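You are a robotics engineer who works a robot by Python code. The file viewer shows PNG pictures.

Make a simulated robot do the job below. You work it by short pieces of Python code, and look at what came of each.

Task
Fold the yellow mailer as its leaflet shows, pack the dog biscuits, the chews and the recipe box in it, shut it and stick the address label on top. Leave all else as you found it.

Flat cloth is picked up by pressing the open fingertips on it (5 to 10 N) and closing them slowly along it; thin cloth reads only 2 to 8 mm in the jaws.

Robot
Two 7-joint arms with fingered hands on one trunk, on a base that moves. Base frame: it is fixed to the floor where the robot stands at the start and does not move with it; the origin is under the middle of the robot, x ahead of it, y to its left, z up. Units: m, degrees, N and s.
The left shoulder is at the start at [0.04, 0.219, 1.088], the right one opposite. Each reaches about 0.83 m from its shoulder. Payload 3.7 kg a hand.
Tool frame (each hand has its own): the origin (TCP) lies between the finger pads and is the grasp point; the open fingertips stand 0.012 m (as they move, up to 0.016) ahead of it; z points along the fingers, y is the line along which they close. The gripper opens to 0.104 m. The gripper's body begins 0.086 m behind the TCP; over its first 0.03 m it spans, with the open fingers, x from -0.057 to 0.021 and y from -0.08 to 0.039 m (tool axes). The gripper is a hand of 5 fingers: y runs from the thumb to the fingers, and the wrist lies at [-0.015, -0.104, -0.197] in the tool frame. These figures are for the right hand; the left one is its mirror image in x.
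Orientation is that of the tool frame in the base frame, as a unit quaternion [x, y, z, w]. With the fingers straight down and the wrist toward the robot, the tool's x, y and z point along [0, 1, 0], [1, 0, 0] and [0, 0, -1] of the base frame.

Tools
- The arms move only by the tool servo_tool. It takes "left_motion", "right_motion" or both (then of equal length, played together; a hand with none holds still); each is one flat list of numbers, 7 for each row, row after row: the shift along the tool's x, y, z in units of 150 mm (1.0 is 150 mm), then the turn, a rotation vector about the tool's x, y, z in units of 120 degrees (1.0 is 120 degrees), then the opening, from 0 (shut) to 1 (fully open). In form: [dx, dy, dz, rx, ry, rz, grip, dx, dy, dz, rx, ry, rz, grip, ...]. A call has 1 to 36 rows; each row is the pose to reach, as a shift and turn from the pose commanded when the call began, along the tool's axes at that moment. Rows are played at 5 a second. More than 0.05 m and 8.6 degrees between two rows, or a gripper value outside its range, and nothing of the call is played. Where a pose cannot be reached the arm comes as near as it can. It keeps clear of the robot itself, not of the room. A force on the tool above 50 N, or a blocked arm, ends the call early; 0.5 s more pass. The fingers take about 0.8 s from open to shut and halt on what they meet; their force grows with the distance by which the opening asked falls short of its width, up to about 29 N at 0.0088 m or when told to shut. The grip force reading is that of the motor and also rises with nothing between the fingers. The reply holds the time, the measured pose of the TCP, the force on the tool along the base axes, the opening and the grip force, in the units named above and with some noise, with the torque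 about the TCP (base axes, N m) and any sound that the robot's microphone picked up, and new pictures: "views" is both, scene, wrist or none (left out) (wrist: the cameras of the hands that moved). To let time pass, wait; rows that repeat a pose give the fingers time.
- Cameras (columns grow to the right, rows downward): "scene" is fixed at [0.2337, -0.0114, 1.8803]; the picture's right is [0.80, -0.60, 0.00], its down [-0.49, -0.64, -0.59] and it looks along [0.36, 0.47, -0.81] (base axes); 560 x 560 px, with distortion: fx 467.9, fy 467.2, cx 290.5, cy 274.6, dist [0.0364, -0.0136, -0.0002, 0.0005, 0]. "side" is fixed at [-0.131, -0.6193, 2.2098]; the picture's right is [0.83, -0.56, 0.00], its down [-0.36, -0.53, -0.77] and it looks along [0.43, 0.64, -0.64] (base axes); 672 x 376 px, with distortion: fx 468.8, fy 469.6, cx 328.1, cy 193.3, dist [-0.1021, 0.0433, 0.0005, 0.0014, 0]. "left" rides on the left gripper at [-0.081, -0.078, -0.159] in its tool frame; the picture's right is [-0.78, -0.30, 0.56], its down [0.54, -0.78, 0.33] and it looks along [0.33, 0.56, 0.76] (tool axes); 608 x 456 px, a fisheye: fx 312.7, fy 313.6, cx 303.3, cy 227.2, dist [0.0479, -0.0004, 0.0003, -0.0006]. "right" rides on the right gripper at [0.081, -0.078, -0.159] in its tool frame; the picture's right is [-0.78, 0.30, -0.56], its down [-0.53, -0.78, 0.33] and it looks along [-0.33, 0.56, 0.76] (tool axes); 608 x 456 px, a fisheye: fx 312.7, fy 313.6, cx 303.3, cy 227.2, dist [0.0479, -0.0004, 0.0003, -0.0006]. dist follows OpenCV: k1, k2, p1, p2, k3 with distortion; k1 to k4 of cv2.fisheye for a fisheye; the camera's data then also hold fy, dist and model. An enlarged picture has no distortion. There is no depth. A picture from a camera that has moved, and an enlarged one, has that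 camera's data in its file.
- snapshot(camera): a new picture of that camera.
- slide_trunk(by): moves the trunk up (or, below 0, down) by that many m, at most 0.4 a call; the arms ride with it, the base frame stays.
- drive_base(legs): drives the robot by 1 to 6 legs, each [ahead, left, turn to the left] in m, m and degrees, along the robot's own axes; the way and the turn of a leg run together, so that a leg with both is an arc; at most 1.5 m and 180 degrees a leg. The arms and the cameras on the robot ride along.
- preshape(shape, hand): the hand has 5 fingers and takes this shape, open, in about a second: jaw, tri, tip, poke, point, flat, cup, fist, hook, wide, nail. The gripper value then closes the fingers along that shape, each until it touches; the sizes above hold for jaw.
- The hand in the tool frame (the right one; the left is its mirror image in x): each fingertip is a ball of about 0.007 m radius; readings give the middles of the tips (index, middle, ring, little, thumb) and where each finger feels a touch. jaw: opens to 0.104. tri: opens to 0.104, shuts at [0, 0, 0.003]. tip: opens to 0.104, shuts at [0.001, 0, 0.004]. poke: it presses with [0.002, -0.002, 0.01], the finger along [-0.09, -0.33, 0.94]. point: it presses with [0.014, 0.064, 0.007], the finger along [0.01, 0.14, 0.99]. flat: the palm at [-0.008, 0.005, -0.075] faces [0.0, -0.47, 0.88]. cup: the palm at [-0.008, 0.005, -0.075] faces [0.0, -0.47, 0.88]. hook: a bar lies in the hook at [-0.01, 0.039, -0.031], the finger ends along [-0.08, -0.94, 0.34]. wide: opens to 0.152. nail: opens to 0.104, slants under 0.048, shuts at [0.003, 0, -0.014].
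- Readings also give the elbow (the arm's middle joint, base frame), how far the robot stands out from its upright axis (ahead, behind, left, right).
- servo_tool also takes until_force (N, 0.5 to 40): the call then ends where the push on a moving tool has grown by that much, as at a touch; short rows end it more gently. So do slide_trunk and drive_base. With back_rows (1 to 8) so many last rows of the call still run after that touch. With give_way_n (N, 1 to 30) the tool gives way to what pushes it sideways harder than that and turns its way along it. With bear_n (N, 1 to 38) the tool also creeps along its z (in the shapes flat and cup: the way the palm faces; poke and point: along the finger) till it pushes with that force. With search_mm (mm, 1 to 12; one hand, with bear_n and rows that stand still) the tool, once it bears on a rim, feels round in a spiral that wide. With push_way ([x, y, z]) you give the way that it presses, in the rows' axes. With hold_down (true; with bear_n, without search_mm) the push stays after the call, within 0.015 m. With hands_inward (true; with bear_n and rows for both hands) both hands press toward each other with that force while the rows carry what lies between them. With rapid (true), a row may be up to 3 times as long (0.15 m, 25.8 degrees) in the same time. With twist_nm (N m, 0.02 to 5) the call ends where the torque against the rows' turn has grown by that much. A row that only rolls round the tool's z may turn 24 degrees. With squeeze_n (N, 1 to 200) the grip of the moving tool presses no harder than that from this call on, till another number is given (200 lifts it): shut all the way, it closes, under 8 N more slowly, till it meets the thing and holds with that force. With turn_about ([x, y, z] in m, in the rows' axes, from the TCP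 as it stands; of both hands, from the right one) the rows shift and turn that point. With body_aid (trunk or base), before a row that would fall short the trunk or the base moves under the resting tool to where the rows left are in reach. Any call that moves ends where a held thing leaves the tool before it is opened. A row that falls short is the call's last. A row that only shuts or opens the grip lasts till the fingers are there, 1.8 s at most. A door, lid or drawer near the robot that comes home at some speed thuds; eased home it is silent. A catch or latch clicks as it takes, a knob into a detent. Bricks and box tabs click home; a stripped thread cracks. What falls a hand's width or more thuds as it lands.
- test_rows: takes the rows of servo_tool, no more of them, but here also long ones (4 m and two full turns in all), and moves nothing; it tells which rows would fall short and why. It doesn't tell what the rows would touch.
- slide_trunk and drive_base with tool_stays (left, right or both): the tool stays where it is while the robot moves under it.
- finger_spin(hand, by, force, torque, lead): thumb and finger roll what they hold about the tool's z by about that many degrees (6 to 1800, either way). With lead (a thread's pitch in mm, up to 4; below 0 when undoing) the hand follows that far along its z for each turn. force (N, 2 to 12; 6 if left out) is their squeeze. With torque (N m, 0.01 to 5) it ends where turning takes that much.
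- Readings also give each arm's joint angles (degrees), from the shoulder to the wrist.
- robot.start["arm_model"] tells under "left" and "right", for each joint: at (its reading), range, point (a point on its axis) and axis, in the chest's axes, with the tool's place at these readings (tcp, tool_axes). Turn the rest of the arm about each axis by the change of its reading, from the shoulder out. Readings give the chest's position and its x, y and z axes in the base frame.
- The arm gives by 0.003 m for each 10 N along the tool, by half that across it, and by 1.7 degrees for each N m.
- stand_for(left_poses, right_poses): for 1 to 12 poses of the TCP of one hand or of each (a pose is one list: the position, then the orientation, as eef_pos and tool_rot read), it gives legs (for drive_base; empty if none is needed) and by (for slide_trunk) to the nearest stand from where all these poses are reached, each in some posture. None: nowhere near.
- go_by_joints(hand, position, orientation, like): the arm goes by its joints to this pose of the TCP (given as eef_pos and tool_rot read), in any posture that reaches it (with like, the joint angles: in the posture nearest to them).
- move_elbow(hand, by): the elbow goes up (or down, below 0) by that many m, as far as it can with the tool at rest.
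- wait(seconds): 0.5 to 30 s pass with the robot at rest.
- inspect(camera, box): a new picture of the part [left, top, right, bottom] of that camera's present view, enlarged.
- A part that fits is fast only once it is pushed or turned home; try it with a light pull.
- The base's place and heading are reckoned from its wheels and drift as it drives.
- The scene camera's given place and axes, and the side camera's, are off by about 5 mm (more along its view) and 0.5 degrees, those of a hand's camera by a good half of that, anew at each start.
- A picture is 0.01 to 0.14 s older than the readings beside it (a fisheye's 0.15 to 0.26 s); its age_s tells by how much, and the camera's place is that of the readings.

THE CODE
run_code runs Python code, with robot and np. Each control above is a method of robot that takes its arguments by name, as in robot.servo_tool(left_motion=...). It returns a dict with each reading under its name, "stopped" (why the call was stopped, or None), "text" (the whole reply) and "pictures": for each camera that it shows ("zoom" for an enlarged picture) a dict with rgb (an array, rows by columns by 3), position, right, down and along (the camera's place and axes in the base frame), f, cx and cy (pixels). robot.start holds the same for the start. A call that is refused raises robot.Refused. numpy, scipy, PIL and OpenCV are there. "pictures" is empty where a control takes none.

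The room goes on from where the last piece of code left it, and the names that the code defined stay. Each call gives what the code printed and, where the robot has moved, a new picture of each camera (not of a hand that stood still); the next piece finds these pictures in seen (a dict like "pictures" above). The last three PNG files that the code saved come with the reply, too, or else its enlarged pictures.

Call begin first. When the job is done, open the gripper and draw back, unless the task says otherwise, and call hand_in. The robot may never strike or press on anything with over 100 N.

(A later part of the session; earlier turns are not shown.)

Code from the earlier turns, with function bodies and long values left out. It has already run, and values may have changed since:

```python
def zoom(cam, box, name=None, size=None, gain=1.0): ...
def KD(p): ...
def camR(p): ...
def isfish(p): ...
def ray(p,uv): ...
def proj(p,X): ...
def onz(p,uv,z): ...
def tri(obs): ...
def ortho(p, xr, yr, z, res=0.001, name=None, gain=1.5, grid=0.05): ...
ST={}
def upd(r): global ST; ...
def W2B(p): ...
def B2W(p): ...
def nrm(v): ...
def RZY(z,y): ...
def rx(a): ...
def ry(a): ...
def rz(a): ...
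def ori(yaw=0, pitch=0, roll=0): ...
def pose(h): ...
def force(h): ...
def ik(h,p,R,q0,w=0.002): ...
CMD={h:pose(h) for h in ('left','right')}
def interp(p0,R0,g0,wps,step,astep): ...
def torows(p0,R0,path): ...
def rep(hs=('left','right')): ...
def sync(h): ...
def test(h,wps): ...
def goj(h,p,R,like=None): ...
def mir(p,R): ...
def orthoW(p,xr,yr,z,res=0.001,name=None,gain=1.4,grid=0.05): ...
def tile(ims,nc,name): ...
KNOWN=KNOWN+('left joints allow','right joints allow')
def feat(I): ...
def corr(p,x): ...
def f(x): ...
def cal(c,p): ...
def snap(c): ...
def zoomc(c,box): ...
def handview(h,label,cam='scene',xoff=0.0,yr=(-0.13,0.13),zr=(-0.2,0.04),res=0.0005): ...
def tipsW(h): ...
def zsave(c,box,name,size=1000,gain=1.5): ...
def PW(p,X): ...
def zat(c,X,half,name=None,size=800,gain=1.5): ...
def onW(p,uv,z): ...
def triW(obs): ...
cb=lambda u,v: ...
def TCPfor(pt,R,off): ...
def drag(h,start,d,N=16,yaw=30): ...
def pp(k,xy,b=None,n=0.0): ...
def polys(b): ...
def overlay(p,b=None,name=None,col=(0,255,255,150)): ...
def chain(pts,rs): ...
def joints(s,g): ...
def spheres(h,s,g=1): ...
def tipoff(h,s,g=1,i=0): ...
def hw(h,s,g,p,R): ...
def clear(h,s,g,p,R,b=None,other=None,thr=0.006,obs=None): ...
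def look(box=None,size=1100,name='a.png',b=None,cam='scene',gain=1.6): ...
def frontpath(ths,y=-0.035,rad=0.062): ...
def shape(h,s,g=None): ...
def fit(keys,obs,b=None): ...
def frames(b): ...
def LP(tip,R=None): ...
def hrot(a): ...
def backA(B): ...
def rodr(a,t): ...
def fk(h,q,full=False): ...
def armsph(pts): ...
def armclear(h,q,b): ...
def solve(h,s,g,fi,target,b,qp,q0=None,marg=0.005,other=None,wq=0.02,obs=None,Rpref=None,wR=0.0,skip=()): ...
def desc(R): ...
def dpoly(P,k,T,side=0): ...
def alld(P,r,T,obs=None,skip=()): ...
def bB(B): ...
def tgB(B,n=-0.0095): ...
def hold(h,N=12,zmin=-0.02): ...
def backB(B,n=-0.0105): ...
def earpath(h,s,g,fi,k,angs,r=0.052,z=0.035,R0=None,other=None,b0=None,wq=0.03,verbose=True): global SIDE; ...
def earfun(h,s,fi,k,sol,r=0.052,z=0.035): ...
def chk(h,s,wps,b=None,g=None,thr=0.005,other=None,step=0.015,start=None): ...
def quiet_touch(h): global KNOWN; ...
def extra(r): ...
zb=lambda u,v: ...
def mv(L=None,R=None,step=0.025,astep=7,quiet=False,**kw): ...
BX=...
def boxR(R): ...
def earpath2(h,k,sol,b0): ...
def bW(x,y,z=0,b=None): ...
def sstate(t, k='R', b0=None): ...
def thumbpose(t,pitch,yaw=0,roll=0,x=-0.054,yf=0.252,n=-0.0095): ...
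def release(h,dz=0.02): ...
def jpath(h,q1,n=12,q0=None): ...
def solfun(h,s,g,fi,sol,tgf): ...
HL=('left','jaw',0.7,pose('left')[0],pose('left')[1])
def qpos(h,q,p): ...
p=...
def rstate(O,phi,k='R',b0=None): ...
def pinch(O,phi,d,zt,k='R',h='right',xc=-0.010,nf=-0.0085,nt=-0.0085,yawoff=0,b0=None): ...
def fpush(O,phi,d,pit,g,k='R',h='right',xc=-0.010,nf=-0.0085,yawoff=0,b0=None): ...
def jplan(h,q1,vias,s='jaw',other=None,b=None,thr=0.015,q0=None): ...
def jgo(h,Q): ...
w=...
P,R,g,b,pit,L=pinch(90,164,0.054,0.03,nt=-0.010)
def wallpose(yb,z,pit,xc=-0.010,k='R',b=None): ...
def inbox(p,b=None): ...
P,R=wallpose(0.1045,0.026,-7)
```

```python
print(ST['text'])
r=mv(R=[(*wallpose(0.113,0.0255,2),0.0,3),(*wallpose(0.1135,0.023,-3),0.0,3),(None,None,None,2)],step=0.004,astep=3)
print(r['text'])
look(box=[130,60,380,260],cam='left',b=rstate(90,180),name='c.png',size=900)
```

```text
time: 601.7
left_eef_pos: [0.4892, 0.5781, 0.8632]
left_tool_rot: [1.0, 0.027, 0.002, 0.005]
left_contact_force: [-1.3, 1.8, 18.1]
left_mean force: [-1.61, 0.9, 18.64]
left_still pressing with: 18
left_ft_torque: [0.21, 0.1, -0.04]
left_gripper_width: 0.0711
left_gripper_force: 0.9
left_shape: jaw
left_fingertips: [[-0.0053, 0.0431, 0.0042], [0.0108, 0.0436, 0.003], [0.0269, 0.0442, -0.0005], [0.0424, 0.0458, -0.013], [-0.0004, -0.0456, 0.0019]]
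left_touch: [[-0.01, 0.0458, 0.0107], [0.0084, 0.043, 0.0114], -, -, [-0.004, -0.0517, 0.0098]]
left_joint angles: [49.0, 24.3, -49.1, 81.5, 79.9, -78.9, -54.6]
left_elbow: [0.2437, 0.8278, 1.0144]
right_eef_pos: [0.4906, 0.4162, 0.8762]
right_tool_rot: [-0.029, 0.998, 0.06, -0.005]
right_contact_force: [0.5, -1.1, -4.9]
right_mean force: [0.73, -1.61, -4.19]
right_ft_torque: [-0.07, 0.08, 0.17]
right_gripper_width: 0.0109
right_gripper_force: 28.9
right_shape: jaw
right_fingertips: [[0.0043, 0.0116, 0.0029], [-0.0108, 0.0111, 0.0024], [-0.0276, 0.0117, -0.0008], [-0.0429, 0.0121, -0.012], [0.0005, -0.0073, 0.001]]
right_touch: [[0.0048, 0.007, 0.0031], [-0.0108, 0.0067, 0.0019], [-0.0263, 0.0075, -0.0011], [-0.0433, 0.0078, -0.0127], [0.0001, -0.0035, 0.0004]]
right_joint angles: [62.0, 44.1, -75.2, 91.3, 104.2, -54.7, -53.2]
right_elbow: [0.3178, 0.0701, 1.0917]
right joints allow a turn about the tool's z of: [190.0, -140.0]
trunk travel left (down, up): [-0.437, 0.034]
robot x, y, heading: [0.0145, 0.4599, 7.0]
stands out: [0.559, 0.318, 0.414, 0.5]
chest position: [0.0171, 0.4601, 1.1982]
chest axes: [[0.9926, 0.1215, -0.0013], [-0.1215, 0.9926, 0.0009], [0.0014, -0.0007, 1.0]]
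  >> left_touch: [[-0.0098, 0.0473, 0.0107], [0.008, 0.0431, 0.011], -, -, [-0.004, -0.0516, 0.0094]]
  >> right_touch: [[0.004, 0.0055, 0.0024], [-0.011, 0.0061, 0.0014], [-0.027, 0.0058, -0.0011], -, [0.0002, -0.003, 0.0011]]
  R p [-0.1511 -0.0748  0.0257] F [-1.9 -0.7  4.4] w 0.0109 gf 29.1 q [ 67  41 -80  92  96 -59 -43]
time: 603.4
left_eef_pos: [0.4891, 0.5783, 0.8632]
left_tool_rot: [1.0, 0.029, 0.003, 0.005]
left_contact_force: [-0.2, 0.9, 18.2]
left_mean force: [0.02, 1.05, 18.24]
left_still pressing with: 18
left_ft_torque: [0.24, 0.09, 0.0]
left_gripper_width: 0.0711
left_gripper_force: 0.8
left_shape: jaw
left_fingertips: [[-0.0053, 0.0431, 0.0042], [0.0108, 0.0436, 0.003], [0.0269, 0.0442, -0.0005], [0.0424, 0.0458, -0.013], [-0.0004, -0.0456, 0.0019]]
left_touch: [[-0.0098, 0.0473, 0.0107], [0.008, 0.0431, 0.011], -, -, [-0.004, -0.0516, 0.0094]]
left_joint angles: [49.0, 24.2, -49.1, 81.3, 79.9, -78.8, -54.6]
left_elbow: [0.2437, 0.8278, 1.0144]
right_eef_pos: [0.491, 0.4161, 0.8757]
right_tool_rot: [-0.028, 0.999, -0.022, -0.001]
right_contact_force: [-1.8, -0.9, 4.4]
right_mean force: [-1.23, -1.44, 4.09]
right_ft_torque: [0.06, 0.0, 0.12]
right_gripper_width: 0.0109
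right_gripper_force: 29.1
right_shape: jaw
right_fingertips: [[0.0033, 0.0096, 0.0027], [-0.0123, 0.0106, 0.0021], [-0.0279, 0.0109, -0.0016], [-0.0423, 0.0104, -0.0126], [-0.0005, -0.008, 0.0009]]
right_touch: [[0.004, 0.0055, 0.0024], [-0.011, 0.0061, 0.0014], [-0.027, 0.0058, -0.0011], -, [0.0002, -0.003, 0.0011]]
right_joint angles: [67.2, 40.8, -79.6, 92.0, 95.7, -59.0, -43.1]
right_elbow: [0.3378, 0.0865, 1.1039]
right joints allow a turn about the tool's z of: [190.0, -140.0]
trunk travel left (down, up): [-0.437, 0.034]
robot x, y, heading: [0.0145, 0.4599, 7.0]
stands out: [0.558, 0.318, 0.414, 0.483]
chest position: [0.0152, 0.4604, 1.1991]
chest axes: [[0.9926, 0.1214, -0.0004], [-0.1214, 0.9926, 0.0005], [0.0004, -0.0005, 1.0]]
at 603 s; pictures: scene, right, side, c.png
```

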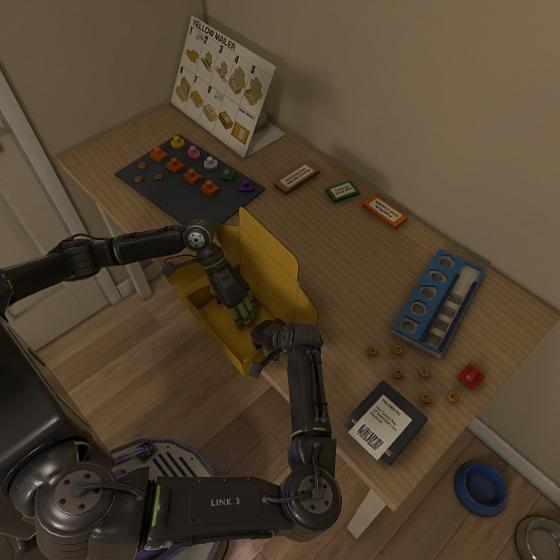

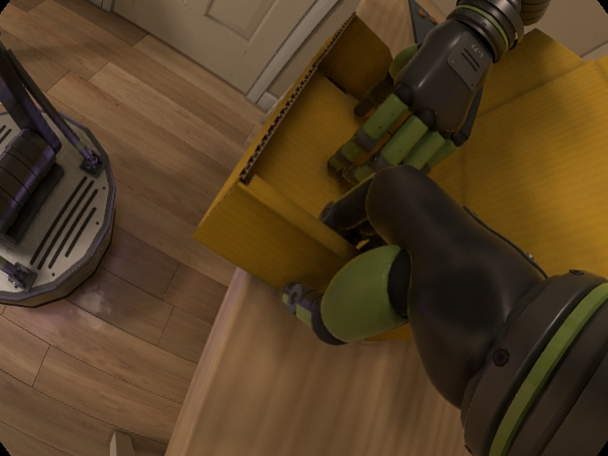

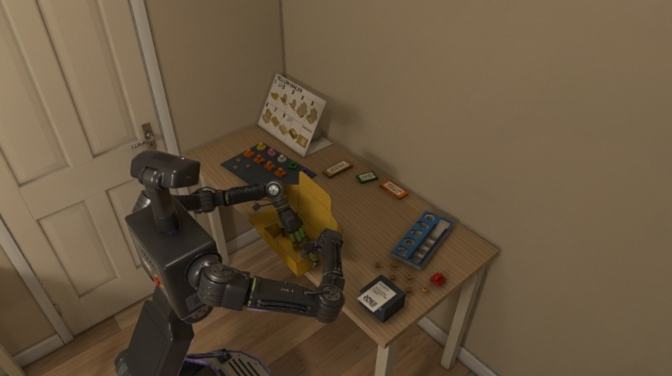

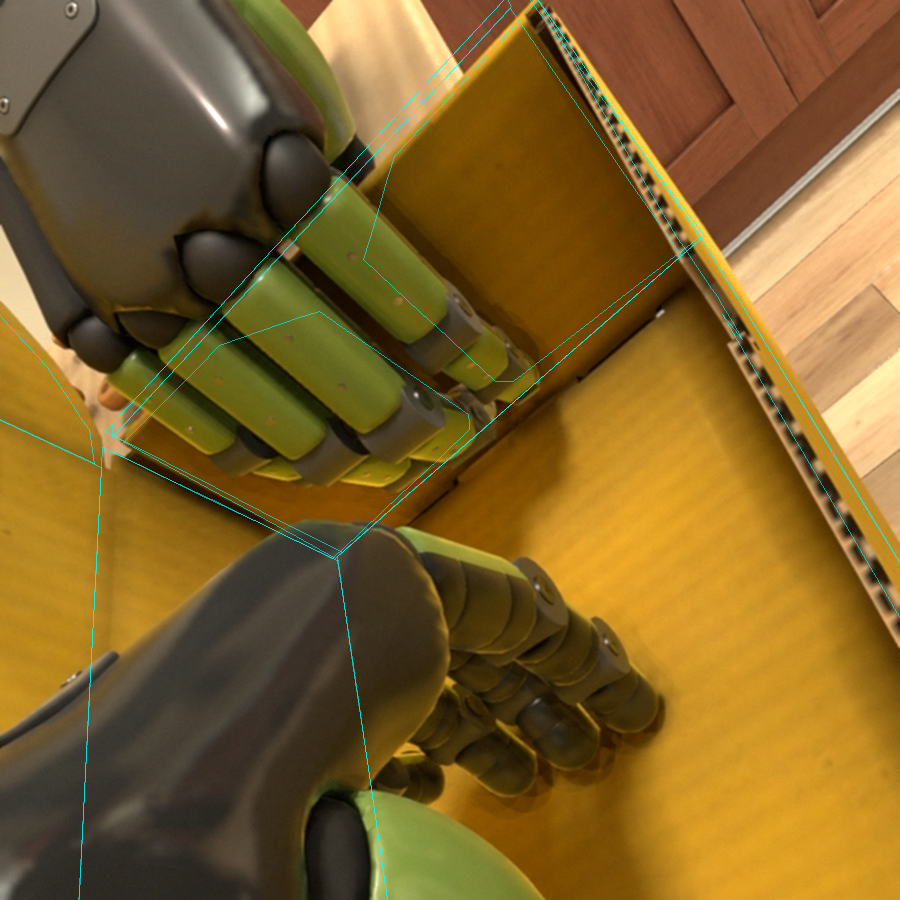

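```python
print(KNOWN)
pa=zsave('left',[275,135,330,175],'a.png',1100,2.5); pb=zsave('right',[215,150,290,215],'b.png',1000,1.8)
```

```text
('time', 'left_', 'right_', 'trunk travel', 'robot x', 'stands out', 'chest ', 'left joints allow', 'right joints allow')
at 603 s; pictures: a.png, b.png
```

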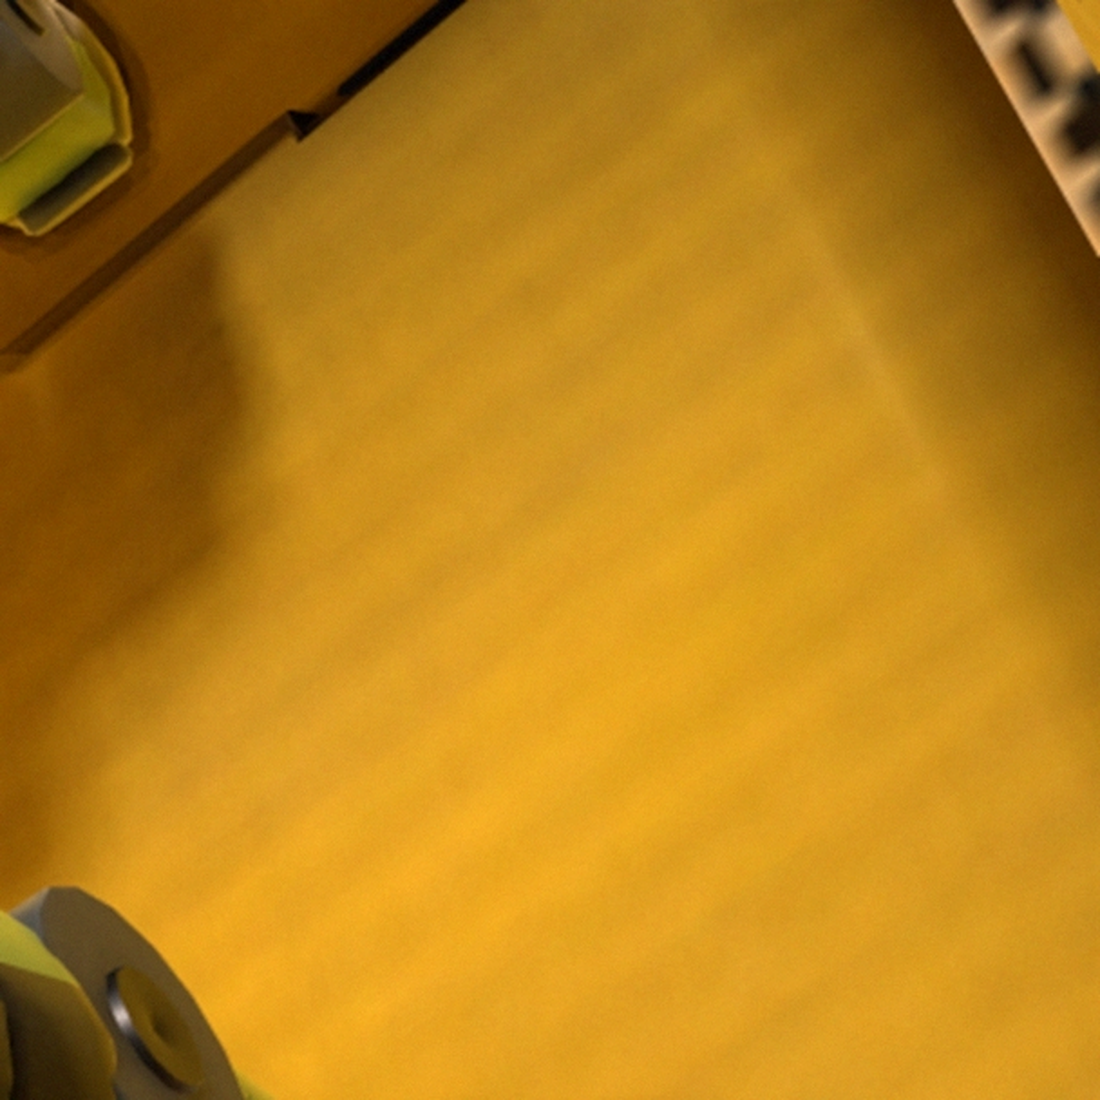

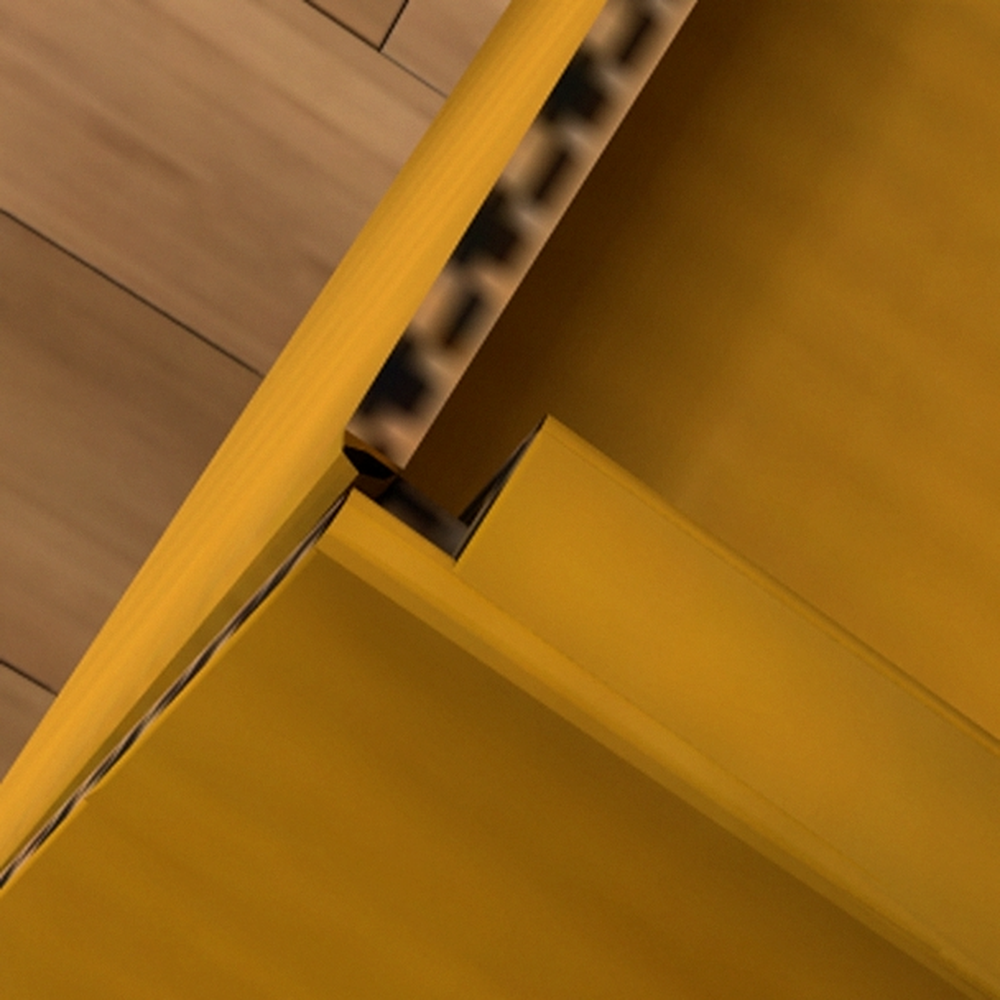

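```python
r=mv(R=[(*wallpose(0.1135,0.021,-8),0.0,3),(*wallpose(0.1135,0.019,-12),0.0,3),(None,None,None,2)],step=0.004,astep=3)
pa=zsave('left',[270,115,330,160],'a.png',1100,2.5)
```

```text
>> left_touch: [[-0.0097, 0.0466, 0.0106], [0.0076, 0.0427, 0.0103], -, -, [-0.0043, -0.0511, 0.0101]]
  >> right_touch: [[0.0062, 0.0062, 0.0027], [-0.0102, 0.0051, 0.0024], [-0.0266, 0.0042, -0.0011], -, [0.0012, -0.0036, 0.0014]]
  >> heard: click, click
  R p [-0.1491 -0.0729  0.0253] F [-1.5  0.2 10.2] w 0.0112 gf 29.2 q [ 71  37 -83  91  89 -64 -36]
at 605 s; pictures: scene, right, side, a.png
```

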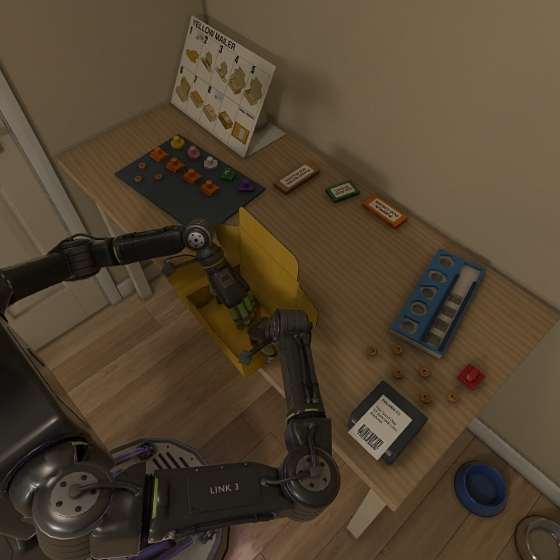

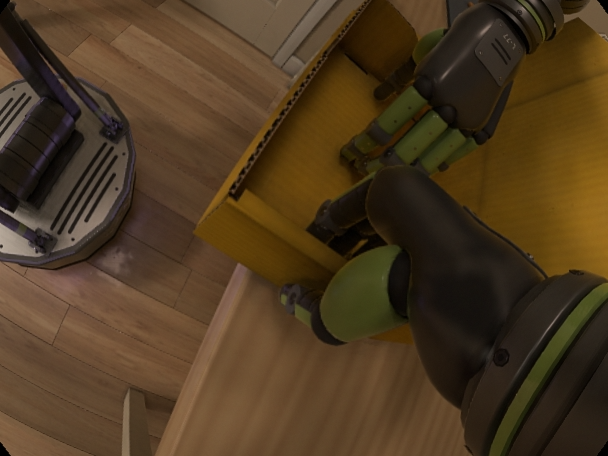

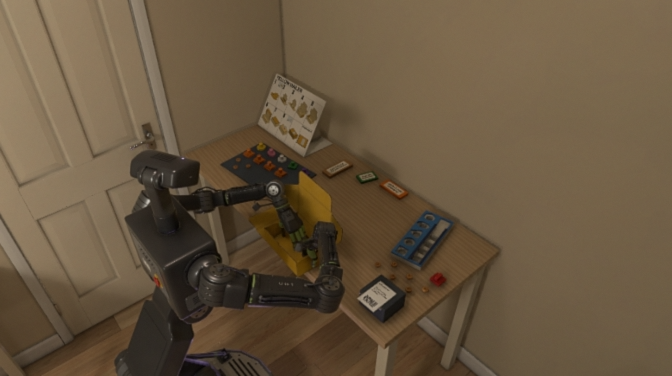

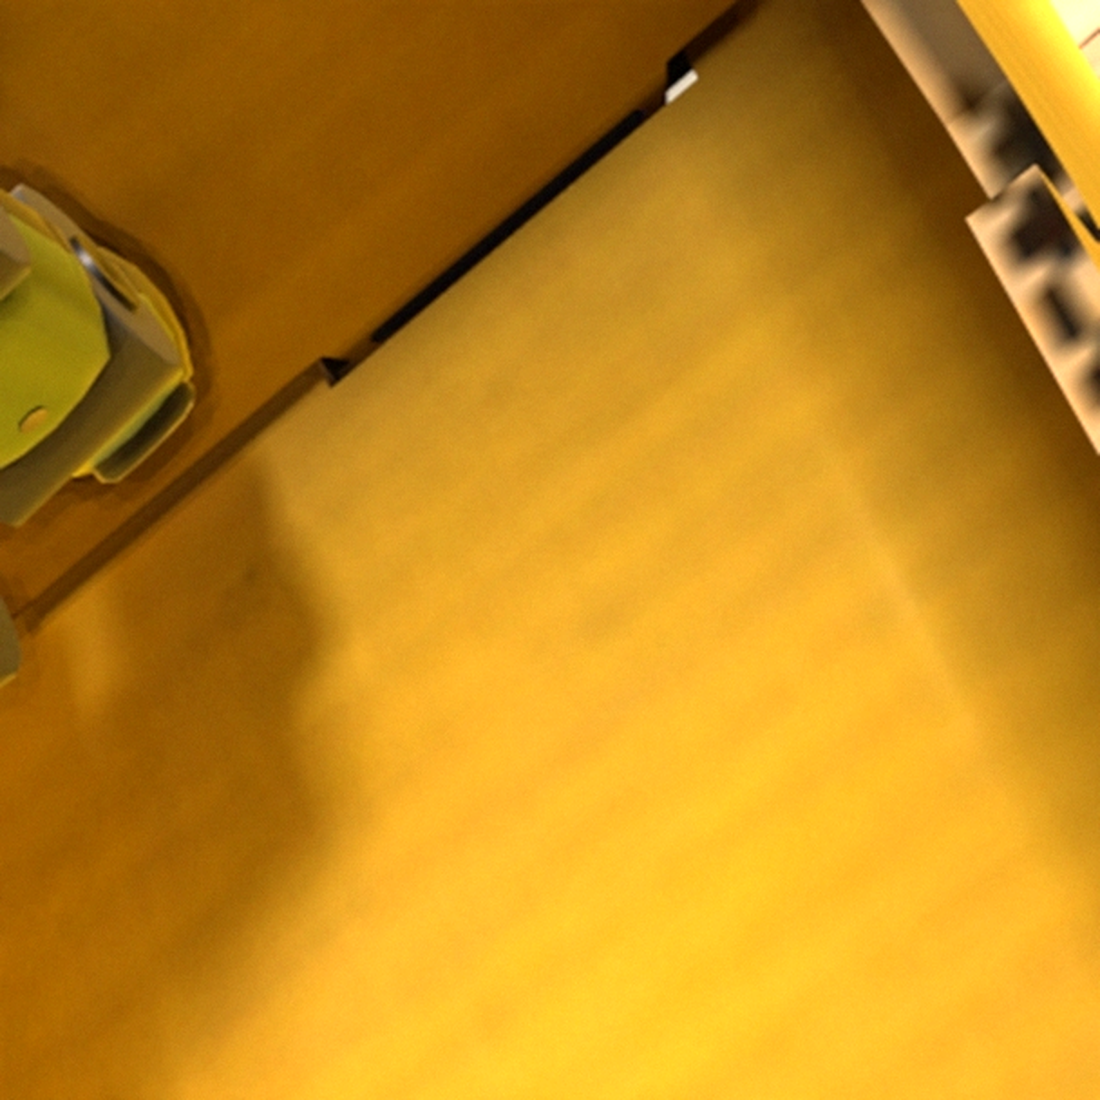

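```python
r=mv(R=[(None,None,0.12,3),(*wallpose(0.1125,0.026,-8),0.2,3),(None,None,0.4,3)],step=0.004,astep=3)
sync('right')
r=mv(R=[(*wallpose(0.114,0.06,0),0.4),(*wallpose(0.12,0.11,5),0.4),(*wallpose(0.20,0.13,15,xc=-0.05),0.4)],step=0.012)
BX.update(OR=90,SR=90,IR=90,EFR=90,EBR=90)
upd(robot.wait(seconds=0.5))
p1=look(); look(box=[130,40,380,260],cam='left',name='c.png',size=900)
```

```text
>> left_touch: [[-0.01, 0.0462, 0.0105], [0.0074, 0.0431, 0.0116], -, -, [-0.0045, -0.0516, 0.0095]]
  >> heard: click, click, click, click
  R p [-0.1505 -0.0759  0.0245] F [ 0.3  0.2 -0.1] w 0.0393 gf 0.1 q [ 70  38 -82  92  91 -62 -38]
  >> left_touch: [[-0.0108, 0.0472, 0.0107], [0.0082, 0.0433, 0.0113], -, -, [-0.0041, -0.051, 0.0107]]
  R p [-0.195  -0.1606  0.1303] F [-0.7 -0.4  0. ] w 0.0393 gf 0.1 q [ 60  64 -63 104 122 -62 -61]
at 613 s; pictures: scene, right, side, a.png, c.png
```

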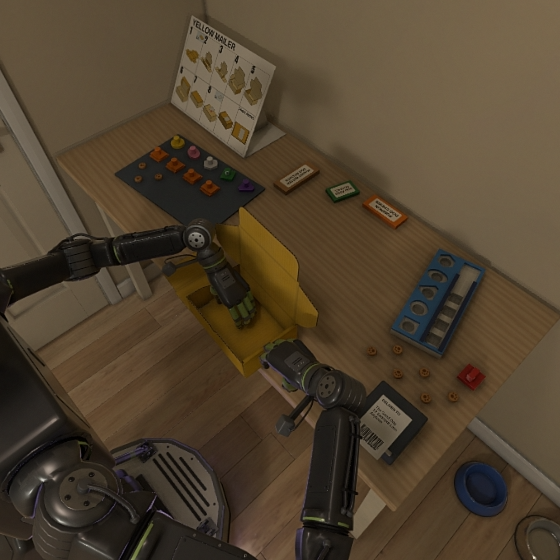

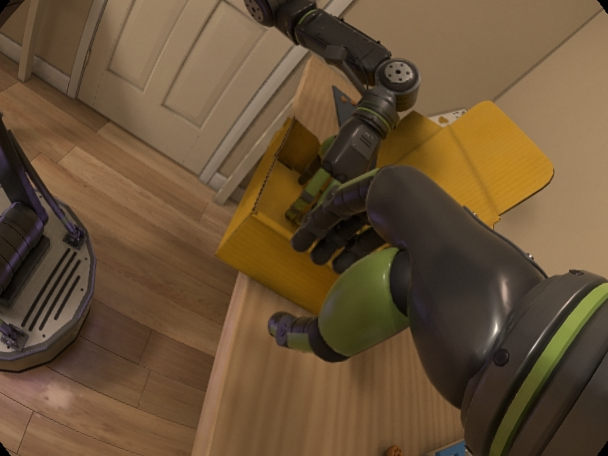

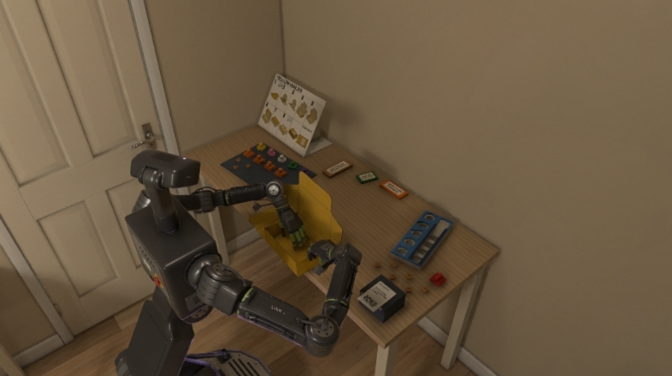

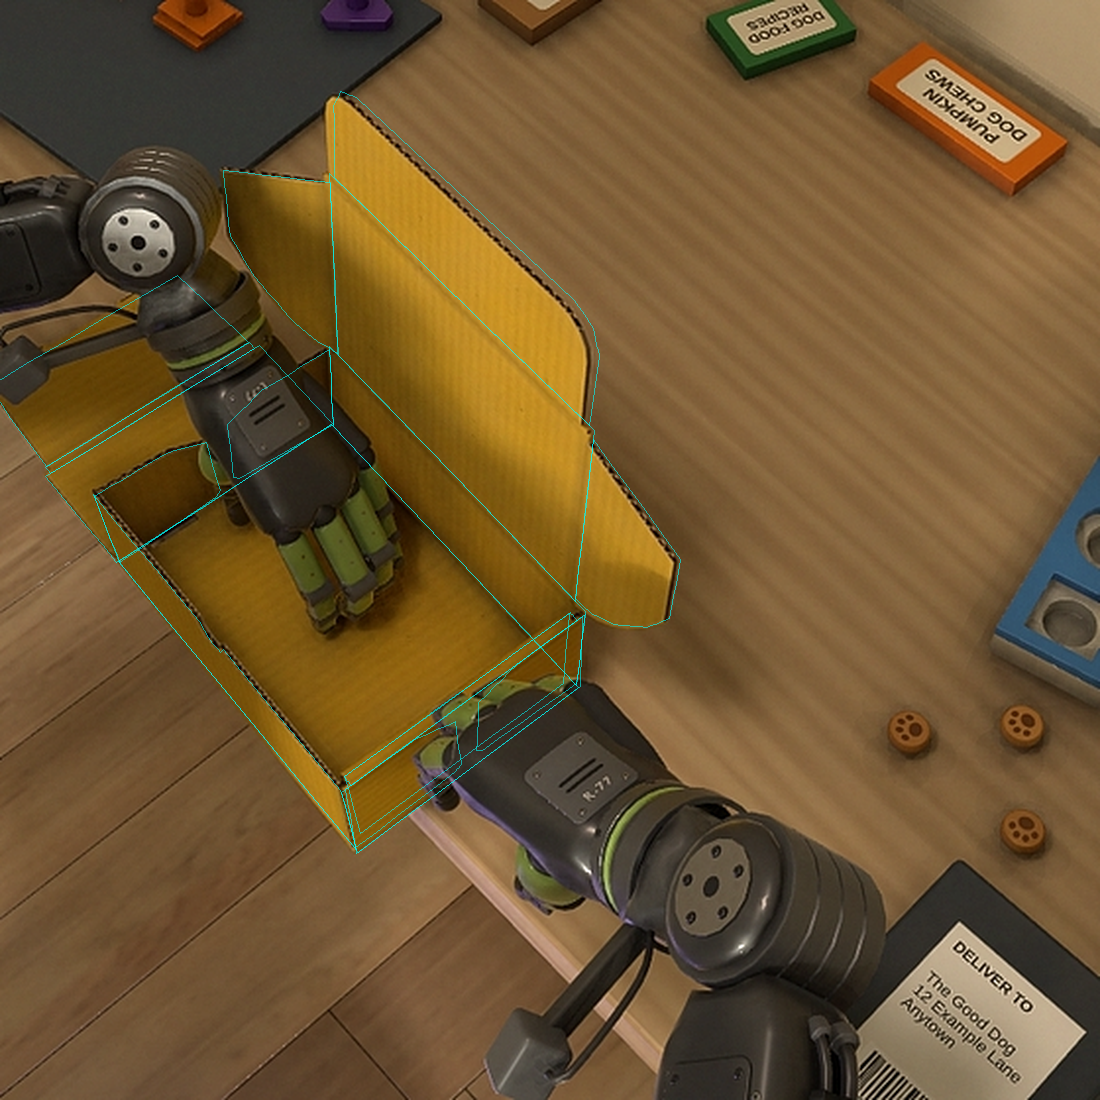

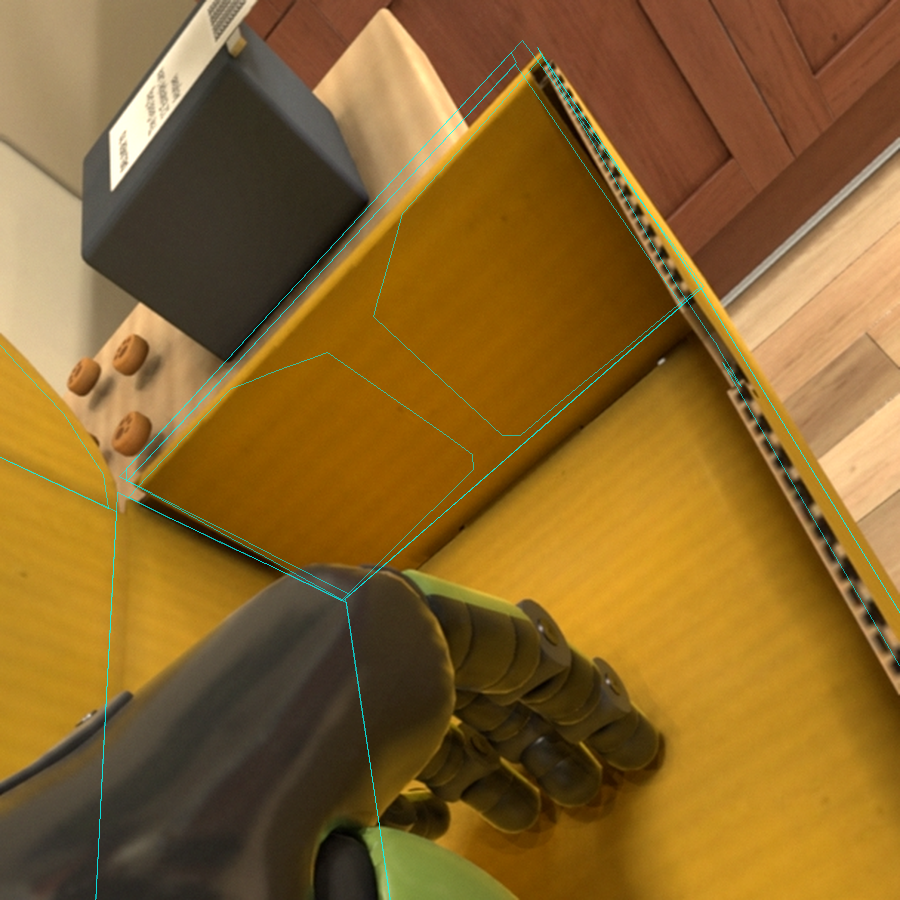

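```python
pa=zsave('left',[225,115,335,200],'a.png',1200,2.5)
```

```text
at 613 s; pictures: a.png
```

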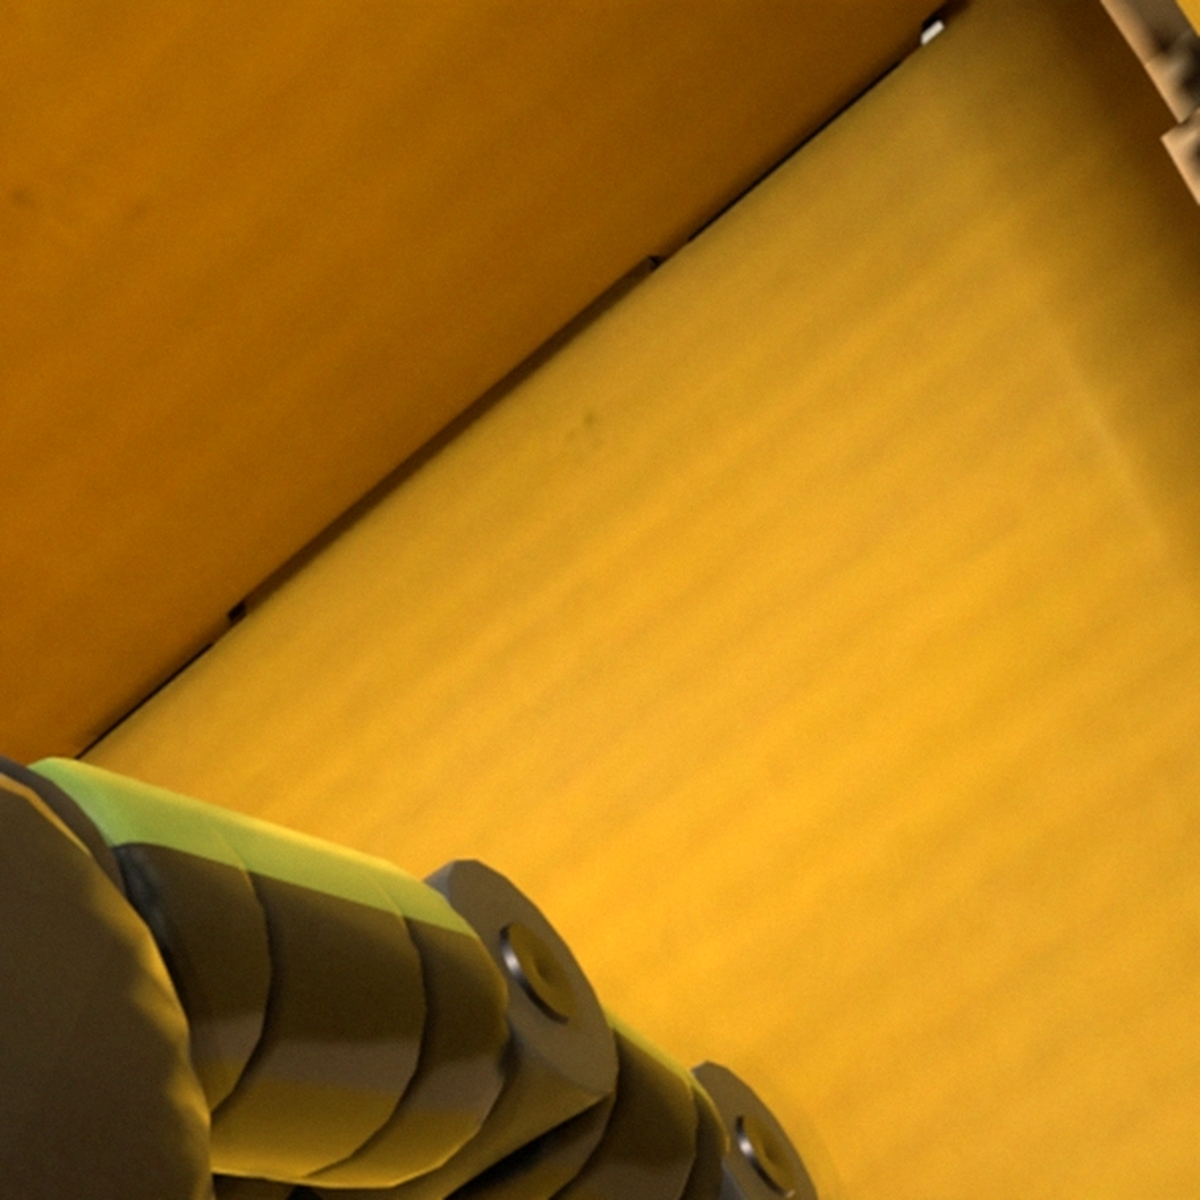

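```python
MUTE=[]
release('left',0.025)
p=CMD['left'][0].copy()
w=[((p[0]-0.006,p[1]-0.005,0.11),ori(-93.4,0)),((-0.20,0.2,0.15),ori(-80,5)),((-0.25,0.30,0.14),ori(-60,10))]
chk('left','jaw',w); mv(L=w)
BX['B']=87.2
w=[(*wallpose(0.114,0.115,3),0.4),(*wallpose(0.1115,0.045,0),0.4)]
chk('right','jaw',w); mv(R=w,step=0.015)
mv(R=[(None,None,0.0,1),(None,None,0.0,3)],squeeze_n=14)
p1=look()
```

```text
>> stopped in row 4 (left hand): the held thing left the tool; the commanded pose is now the measured one
  L p [-0.1349  0.0878  0.0213] F [-0.8  0.2  0.1] w 0.0713 gf 0.0 q [ 49  24 -49  82  80 -80 -54]
Traceback (most recent call last):
  File "code112", line 2, in <module>
    release('left',0.025)
    ~~~~~~~^^^^^^^^^^^^^^
  File "code88", line 3, in release
    mv(**{K:[(p,None)]},step=0.007,quiet=True); sync(h); rep([h])
    ~~^^^^^^^^^^^^^^^^^^^^^^^^^^^^^^^^^^^^^^^^
  File "code74", line 19, in mv
    if 'until_force' not in kw: rep(list(W)); raise RuntimeError('stopped')
                                              ^^^^^^^^^^^^^^^^^^^^^^^^^^^^^
RuntimeError: stopped
at 614 s; pictures: scene, left, side
```

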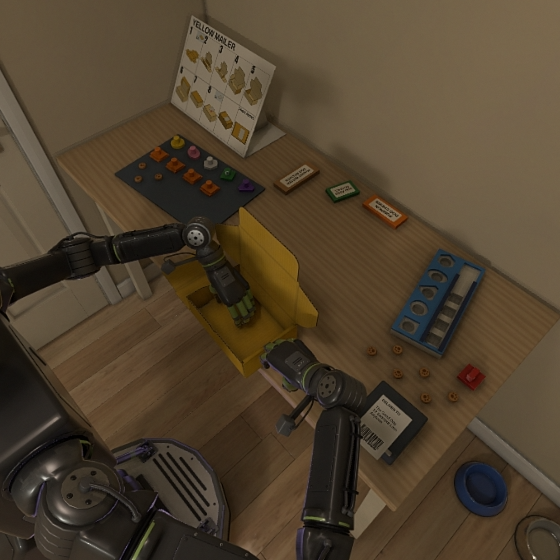

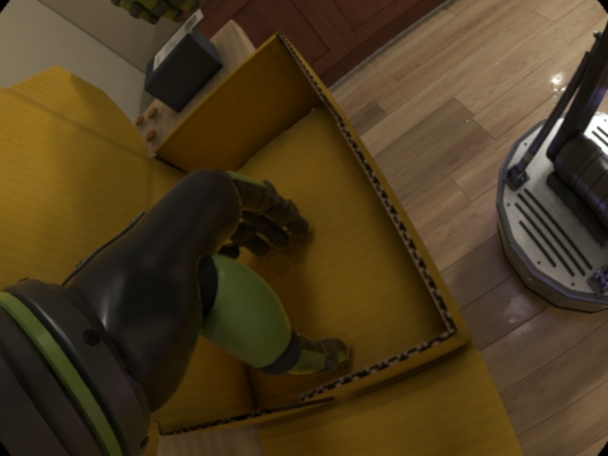

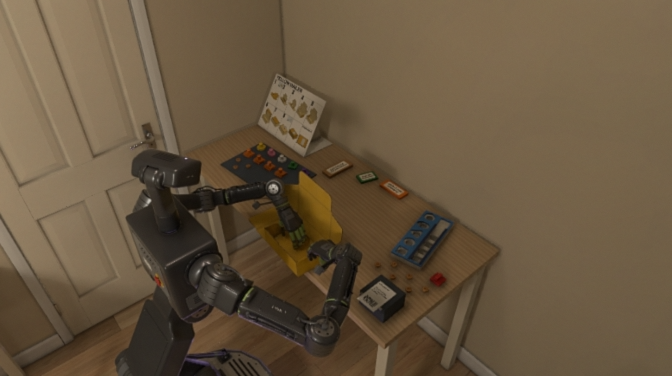

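```python
def release(h,dz=0.02):
    K=h[0].upper(); sync(h); p=CMD[h][0]+[0,0,dz]
    try: mv(**{K:[(p,None)]},step=0.007,quiet=True)
    except RuntimeError as e:
        if 'left the tool' not in str(ST['stopped']): raise
    sync(h); rep([h])
sync('left'); p=CMD['left'][0].copy()
w=[((p[0]-0.006,p[1]-0.005,0.11),ori(-93.4,0)),((-0.20,0.2,0.15),ori(-80,5)),((-0.25,0.30,0.14),ori(-60,10))]
chk('left','jaw',w); mv(L=w)
BX['B']=87.2
w=[(*wallpose(0.114,0.115,3),0.4),(*wallpose(0.1115,0.045,0),0.4)]
chk('right','jaw',w); mv(R=w,step=0.015)
mv(R=[(None,None,0.0,1),(None,None,0.0,3)],squeeze_n=14)
p1=look()
```

```text
chk []
  L p [-0.2497  0.2991  0.1392] F [ 0.1  0.2 -0.6] w 0.0713 gf 0.1 q [ -4  79   3 122 107 -56 -37]
chk []
  R p [-0.149  -0.0734  0.0457] F [-0.4  0.3  0.5] w 0.0393 gf 0.0 q [ 66  42 -75  93  98 -61 -44]
  >> right_touch: [[0.0058, 0.0043, 0.0041], [-0.0105, 0.0034, 0.0044], [-0.0271, 0.0011, -0.0001], [-0.0422, -0.0007, -0.0116], [0.0002, -0.0051, 0.0032]]
  R p [-0.1498 -0.0738  0.0469] F [-0.5  0.5 -0.1] w 0.0025 gf 13.6 q [ 66  42 -75  93  98 -61 -44]
at 624 s; pictures: scene, right, left, side, a.png
```

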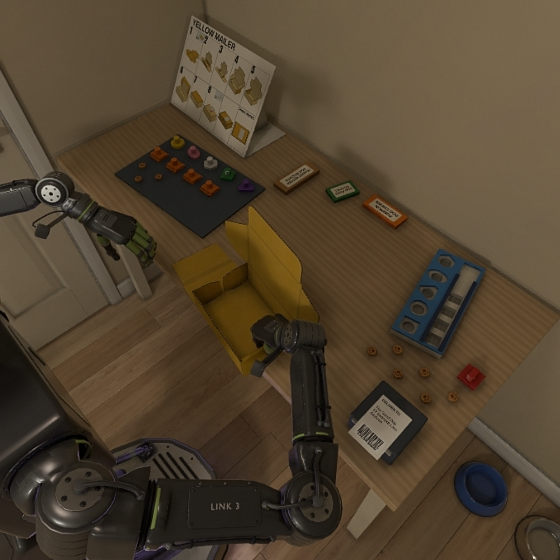

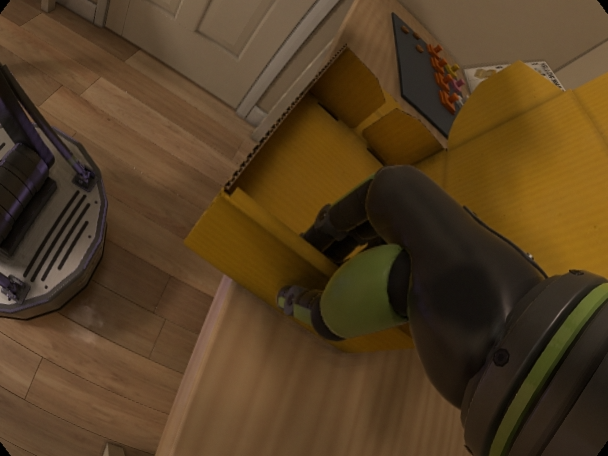

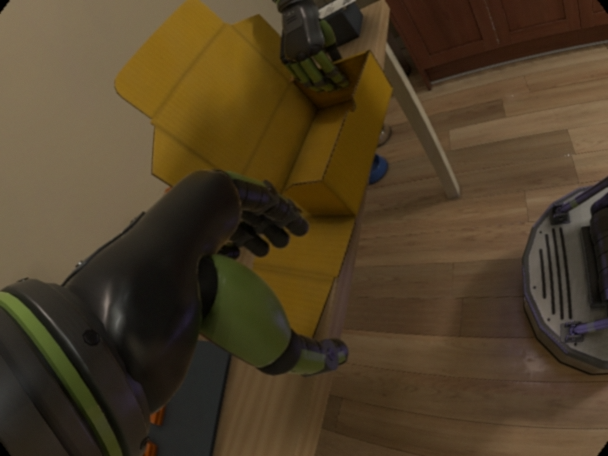

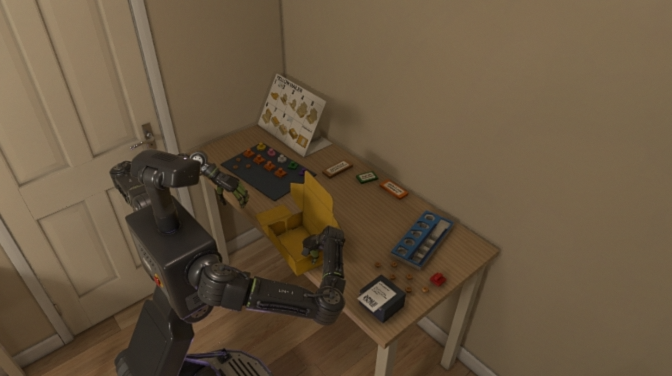

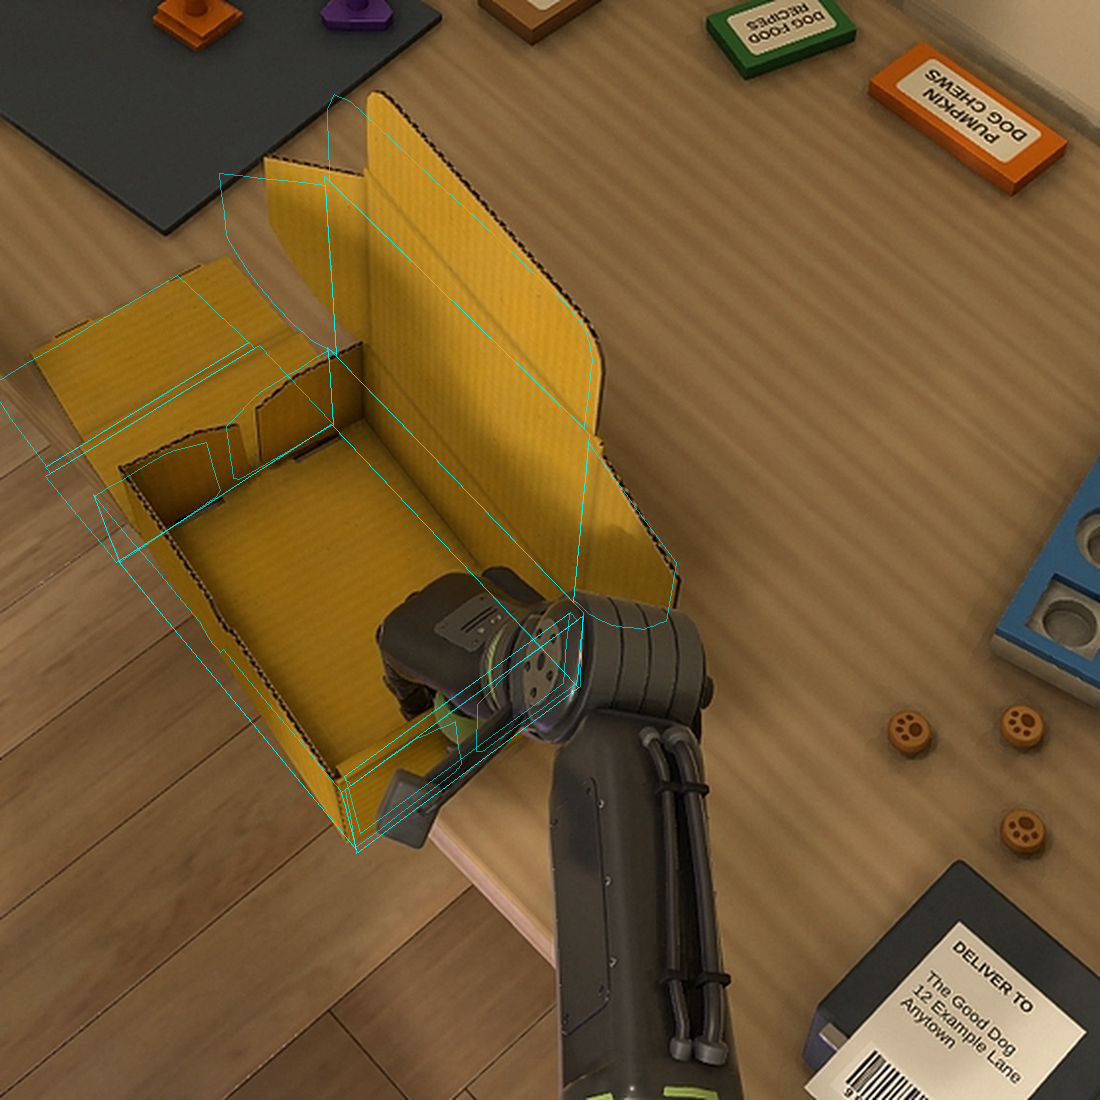

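```python
BX.update(fit(['x','y','yaw'],[(p1,'IL',(0.0705,0.2765),(228,258)),(p1,'IL',(-0.0705,0.2765),(32,355)),(p1,'base',(0.077,0.1175),(363,421)),(p1,'base',(-0.077,-0.1175),(349,843))]))
def carry(h,x,y,yaw,dz=0.0):
    sync(h); P,R=CMD[h]; D=rz(yaw-BX['yaw']); c0=np.array([BX['x'],BX['y'],0]); c1=np.array([x,y,dz])
    return c1+D@(P-c0),D@R
P,R=carry('right',-0.134,0.016,3.6); print(P); test('right',[(P,R)])
mv(R=[(P,R)],step=0.004,astep=1.5)
BX.update(x=-0.134,y=0.016,yaw=3.6)
mv(R=[(None,None,0.15,3),(None,None,0.4,3)],squeeze_n=200)
p1=look()
```

```text
{'x': -0.1243, 'y': 0.0351, 'yaw': -8.6} res mm [0.  0.6 2.2 1.5]
[-0.1359 -0.0958  0.0469]
  >> every row is in reach
  >> right fingertips at the last pose, as now bent (base frame): [[0.501, 0.405, 0.893], [0.517, 0.408, 0.893], [0.532, 0.411, 0.897], [0.548, 0.414, 0.909], [0.51, 0.387, 0.894]]
  >> right_touch: [[0.0076, 0.0049, 0.0044], [-0.0107, 0.002, 0.0042], [-0.0257, -0.0008, -0.0003], -, [0.0006, -0.0057, 0.0029]]
  R p [-0.1362 -0.0954  0.0482] F [-1.  -0.1 -0.1] w 0.0029 gf 13.2 q [ 67  40 -73  83 105 -70 -63]
  R p [-0.1363 -0.0951  0.0484] F [-0.6 -1.  -0.2] w 0.0394 gf 0.0 q [ 67  39 -73  84 105 -70 -63]
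at 629 s; pictures: scene, right, side, a.png
```

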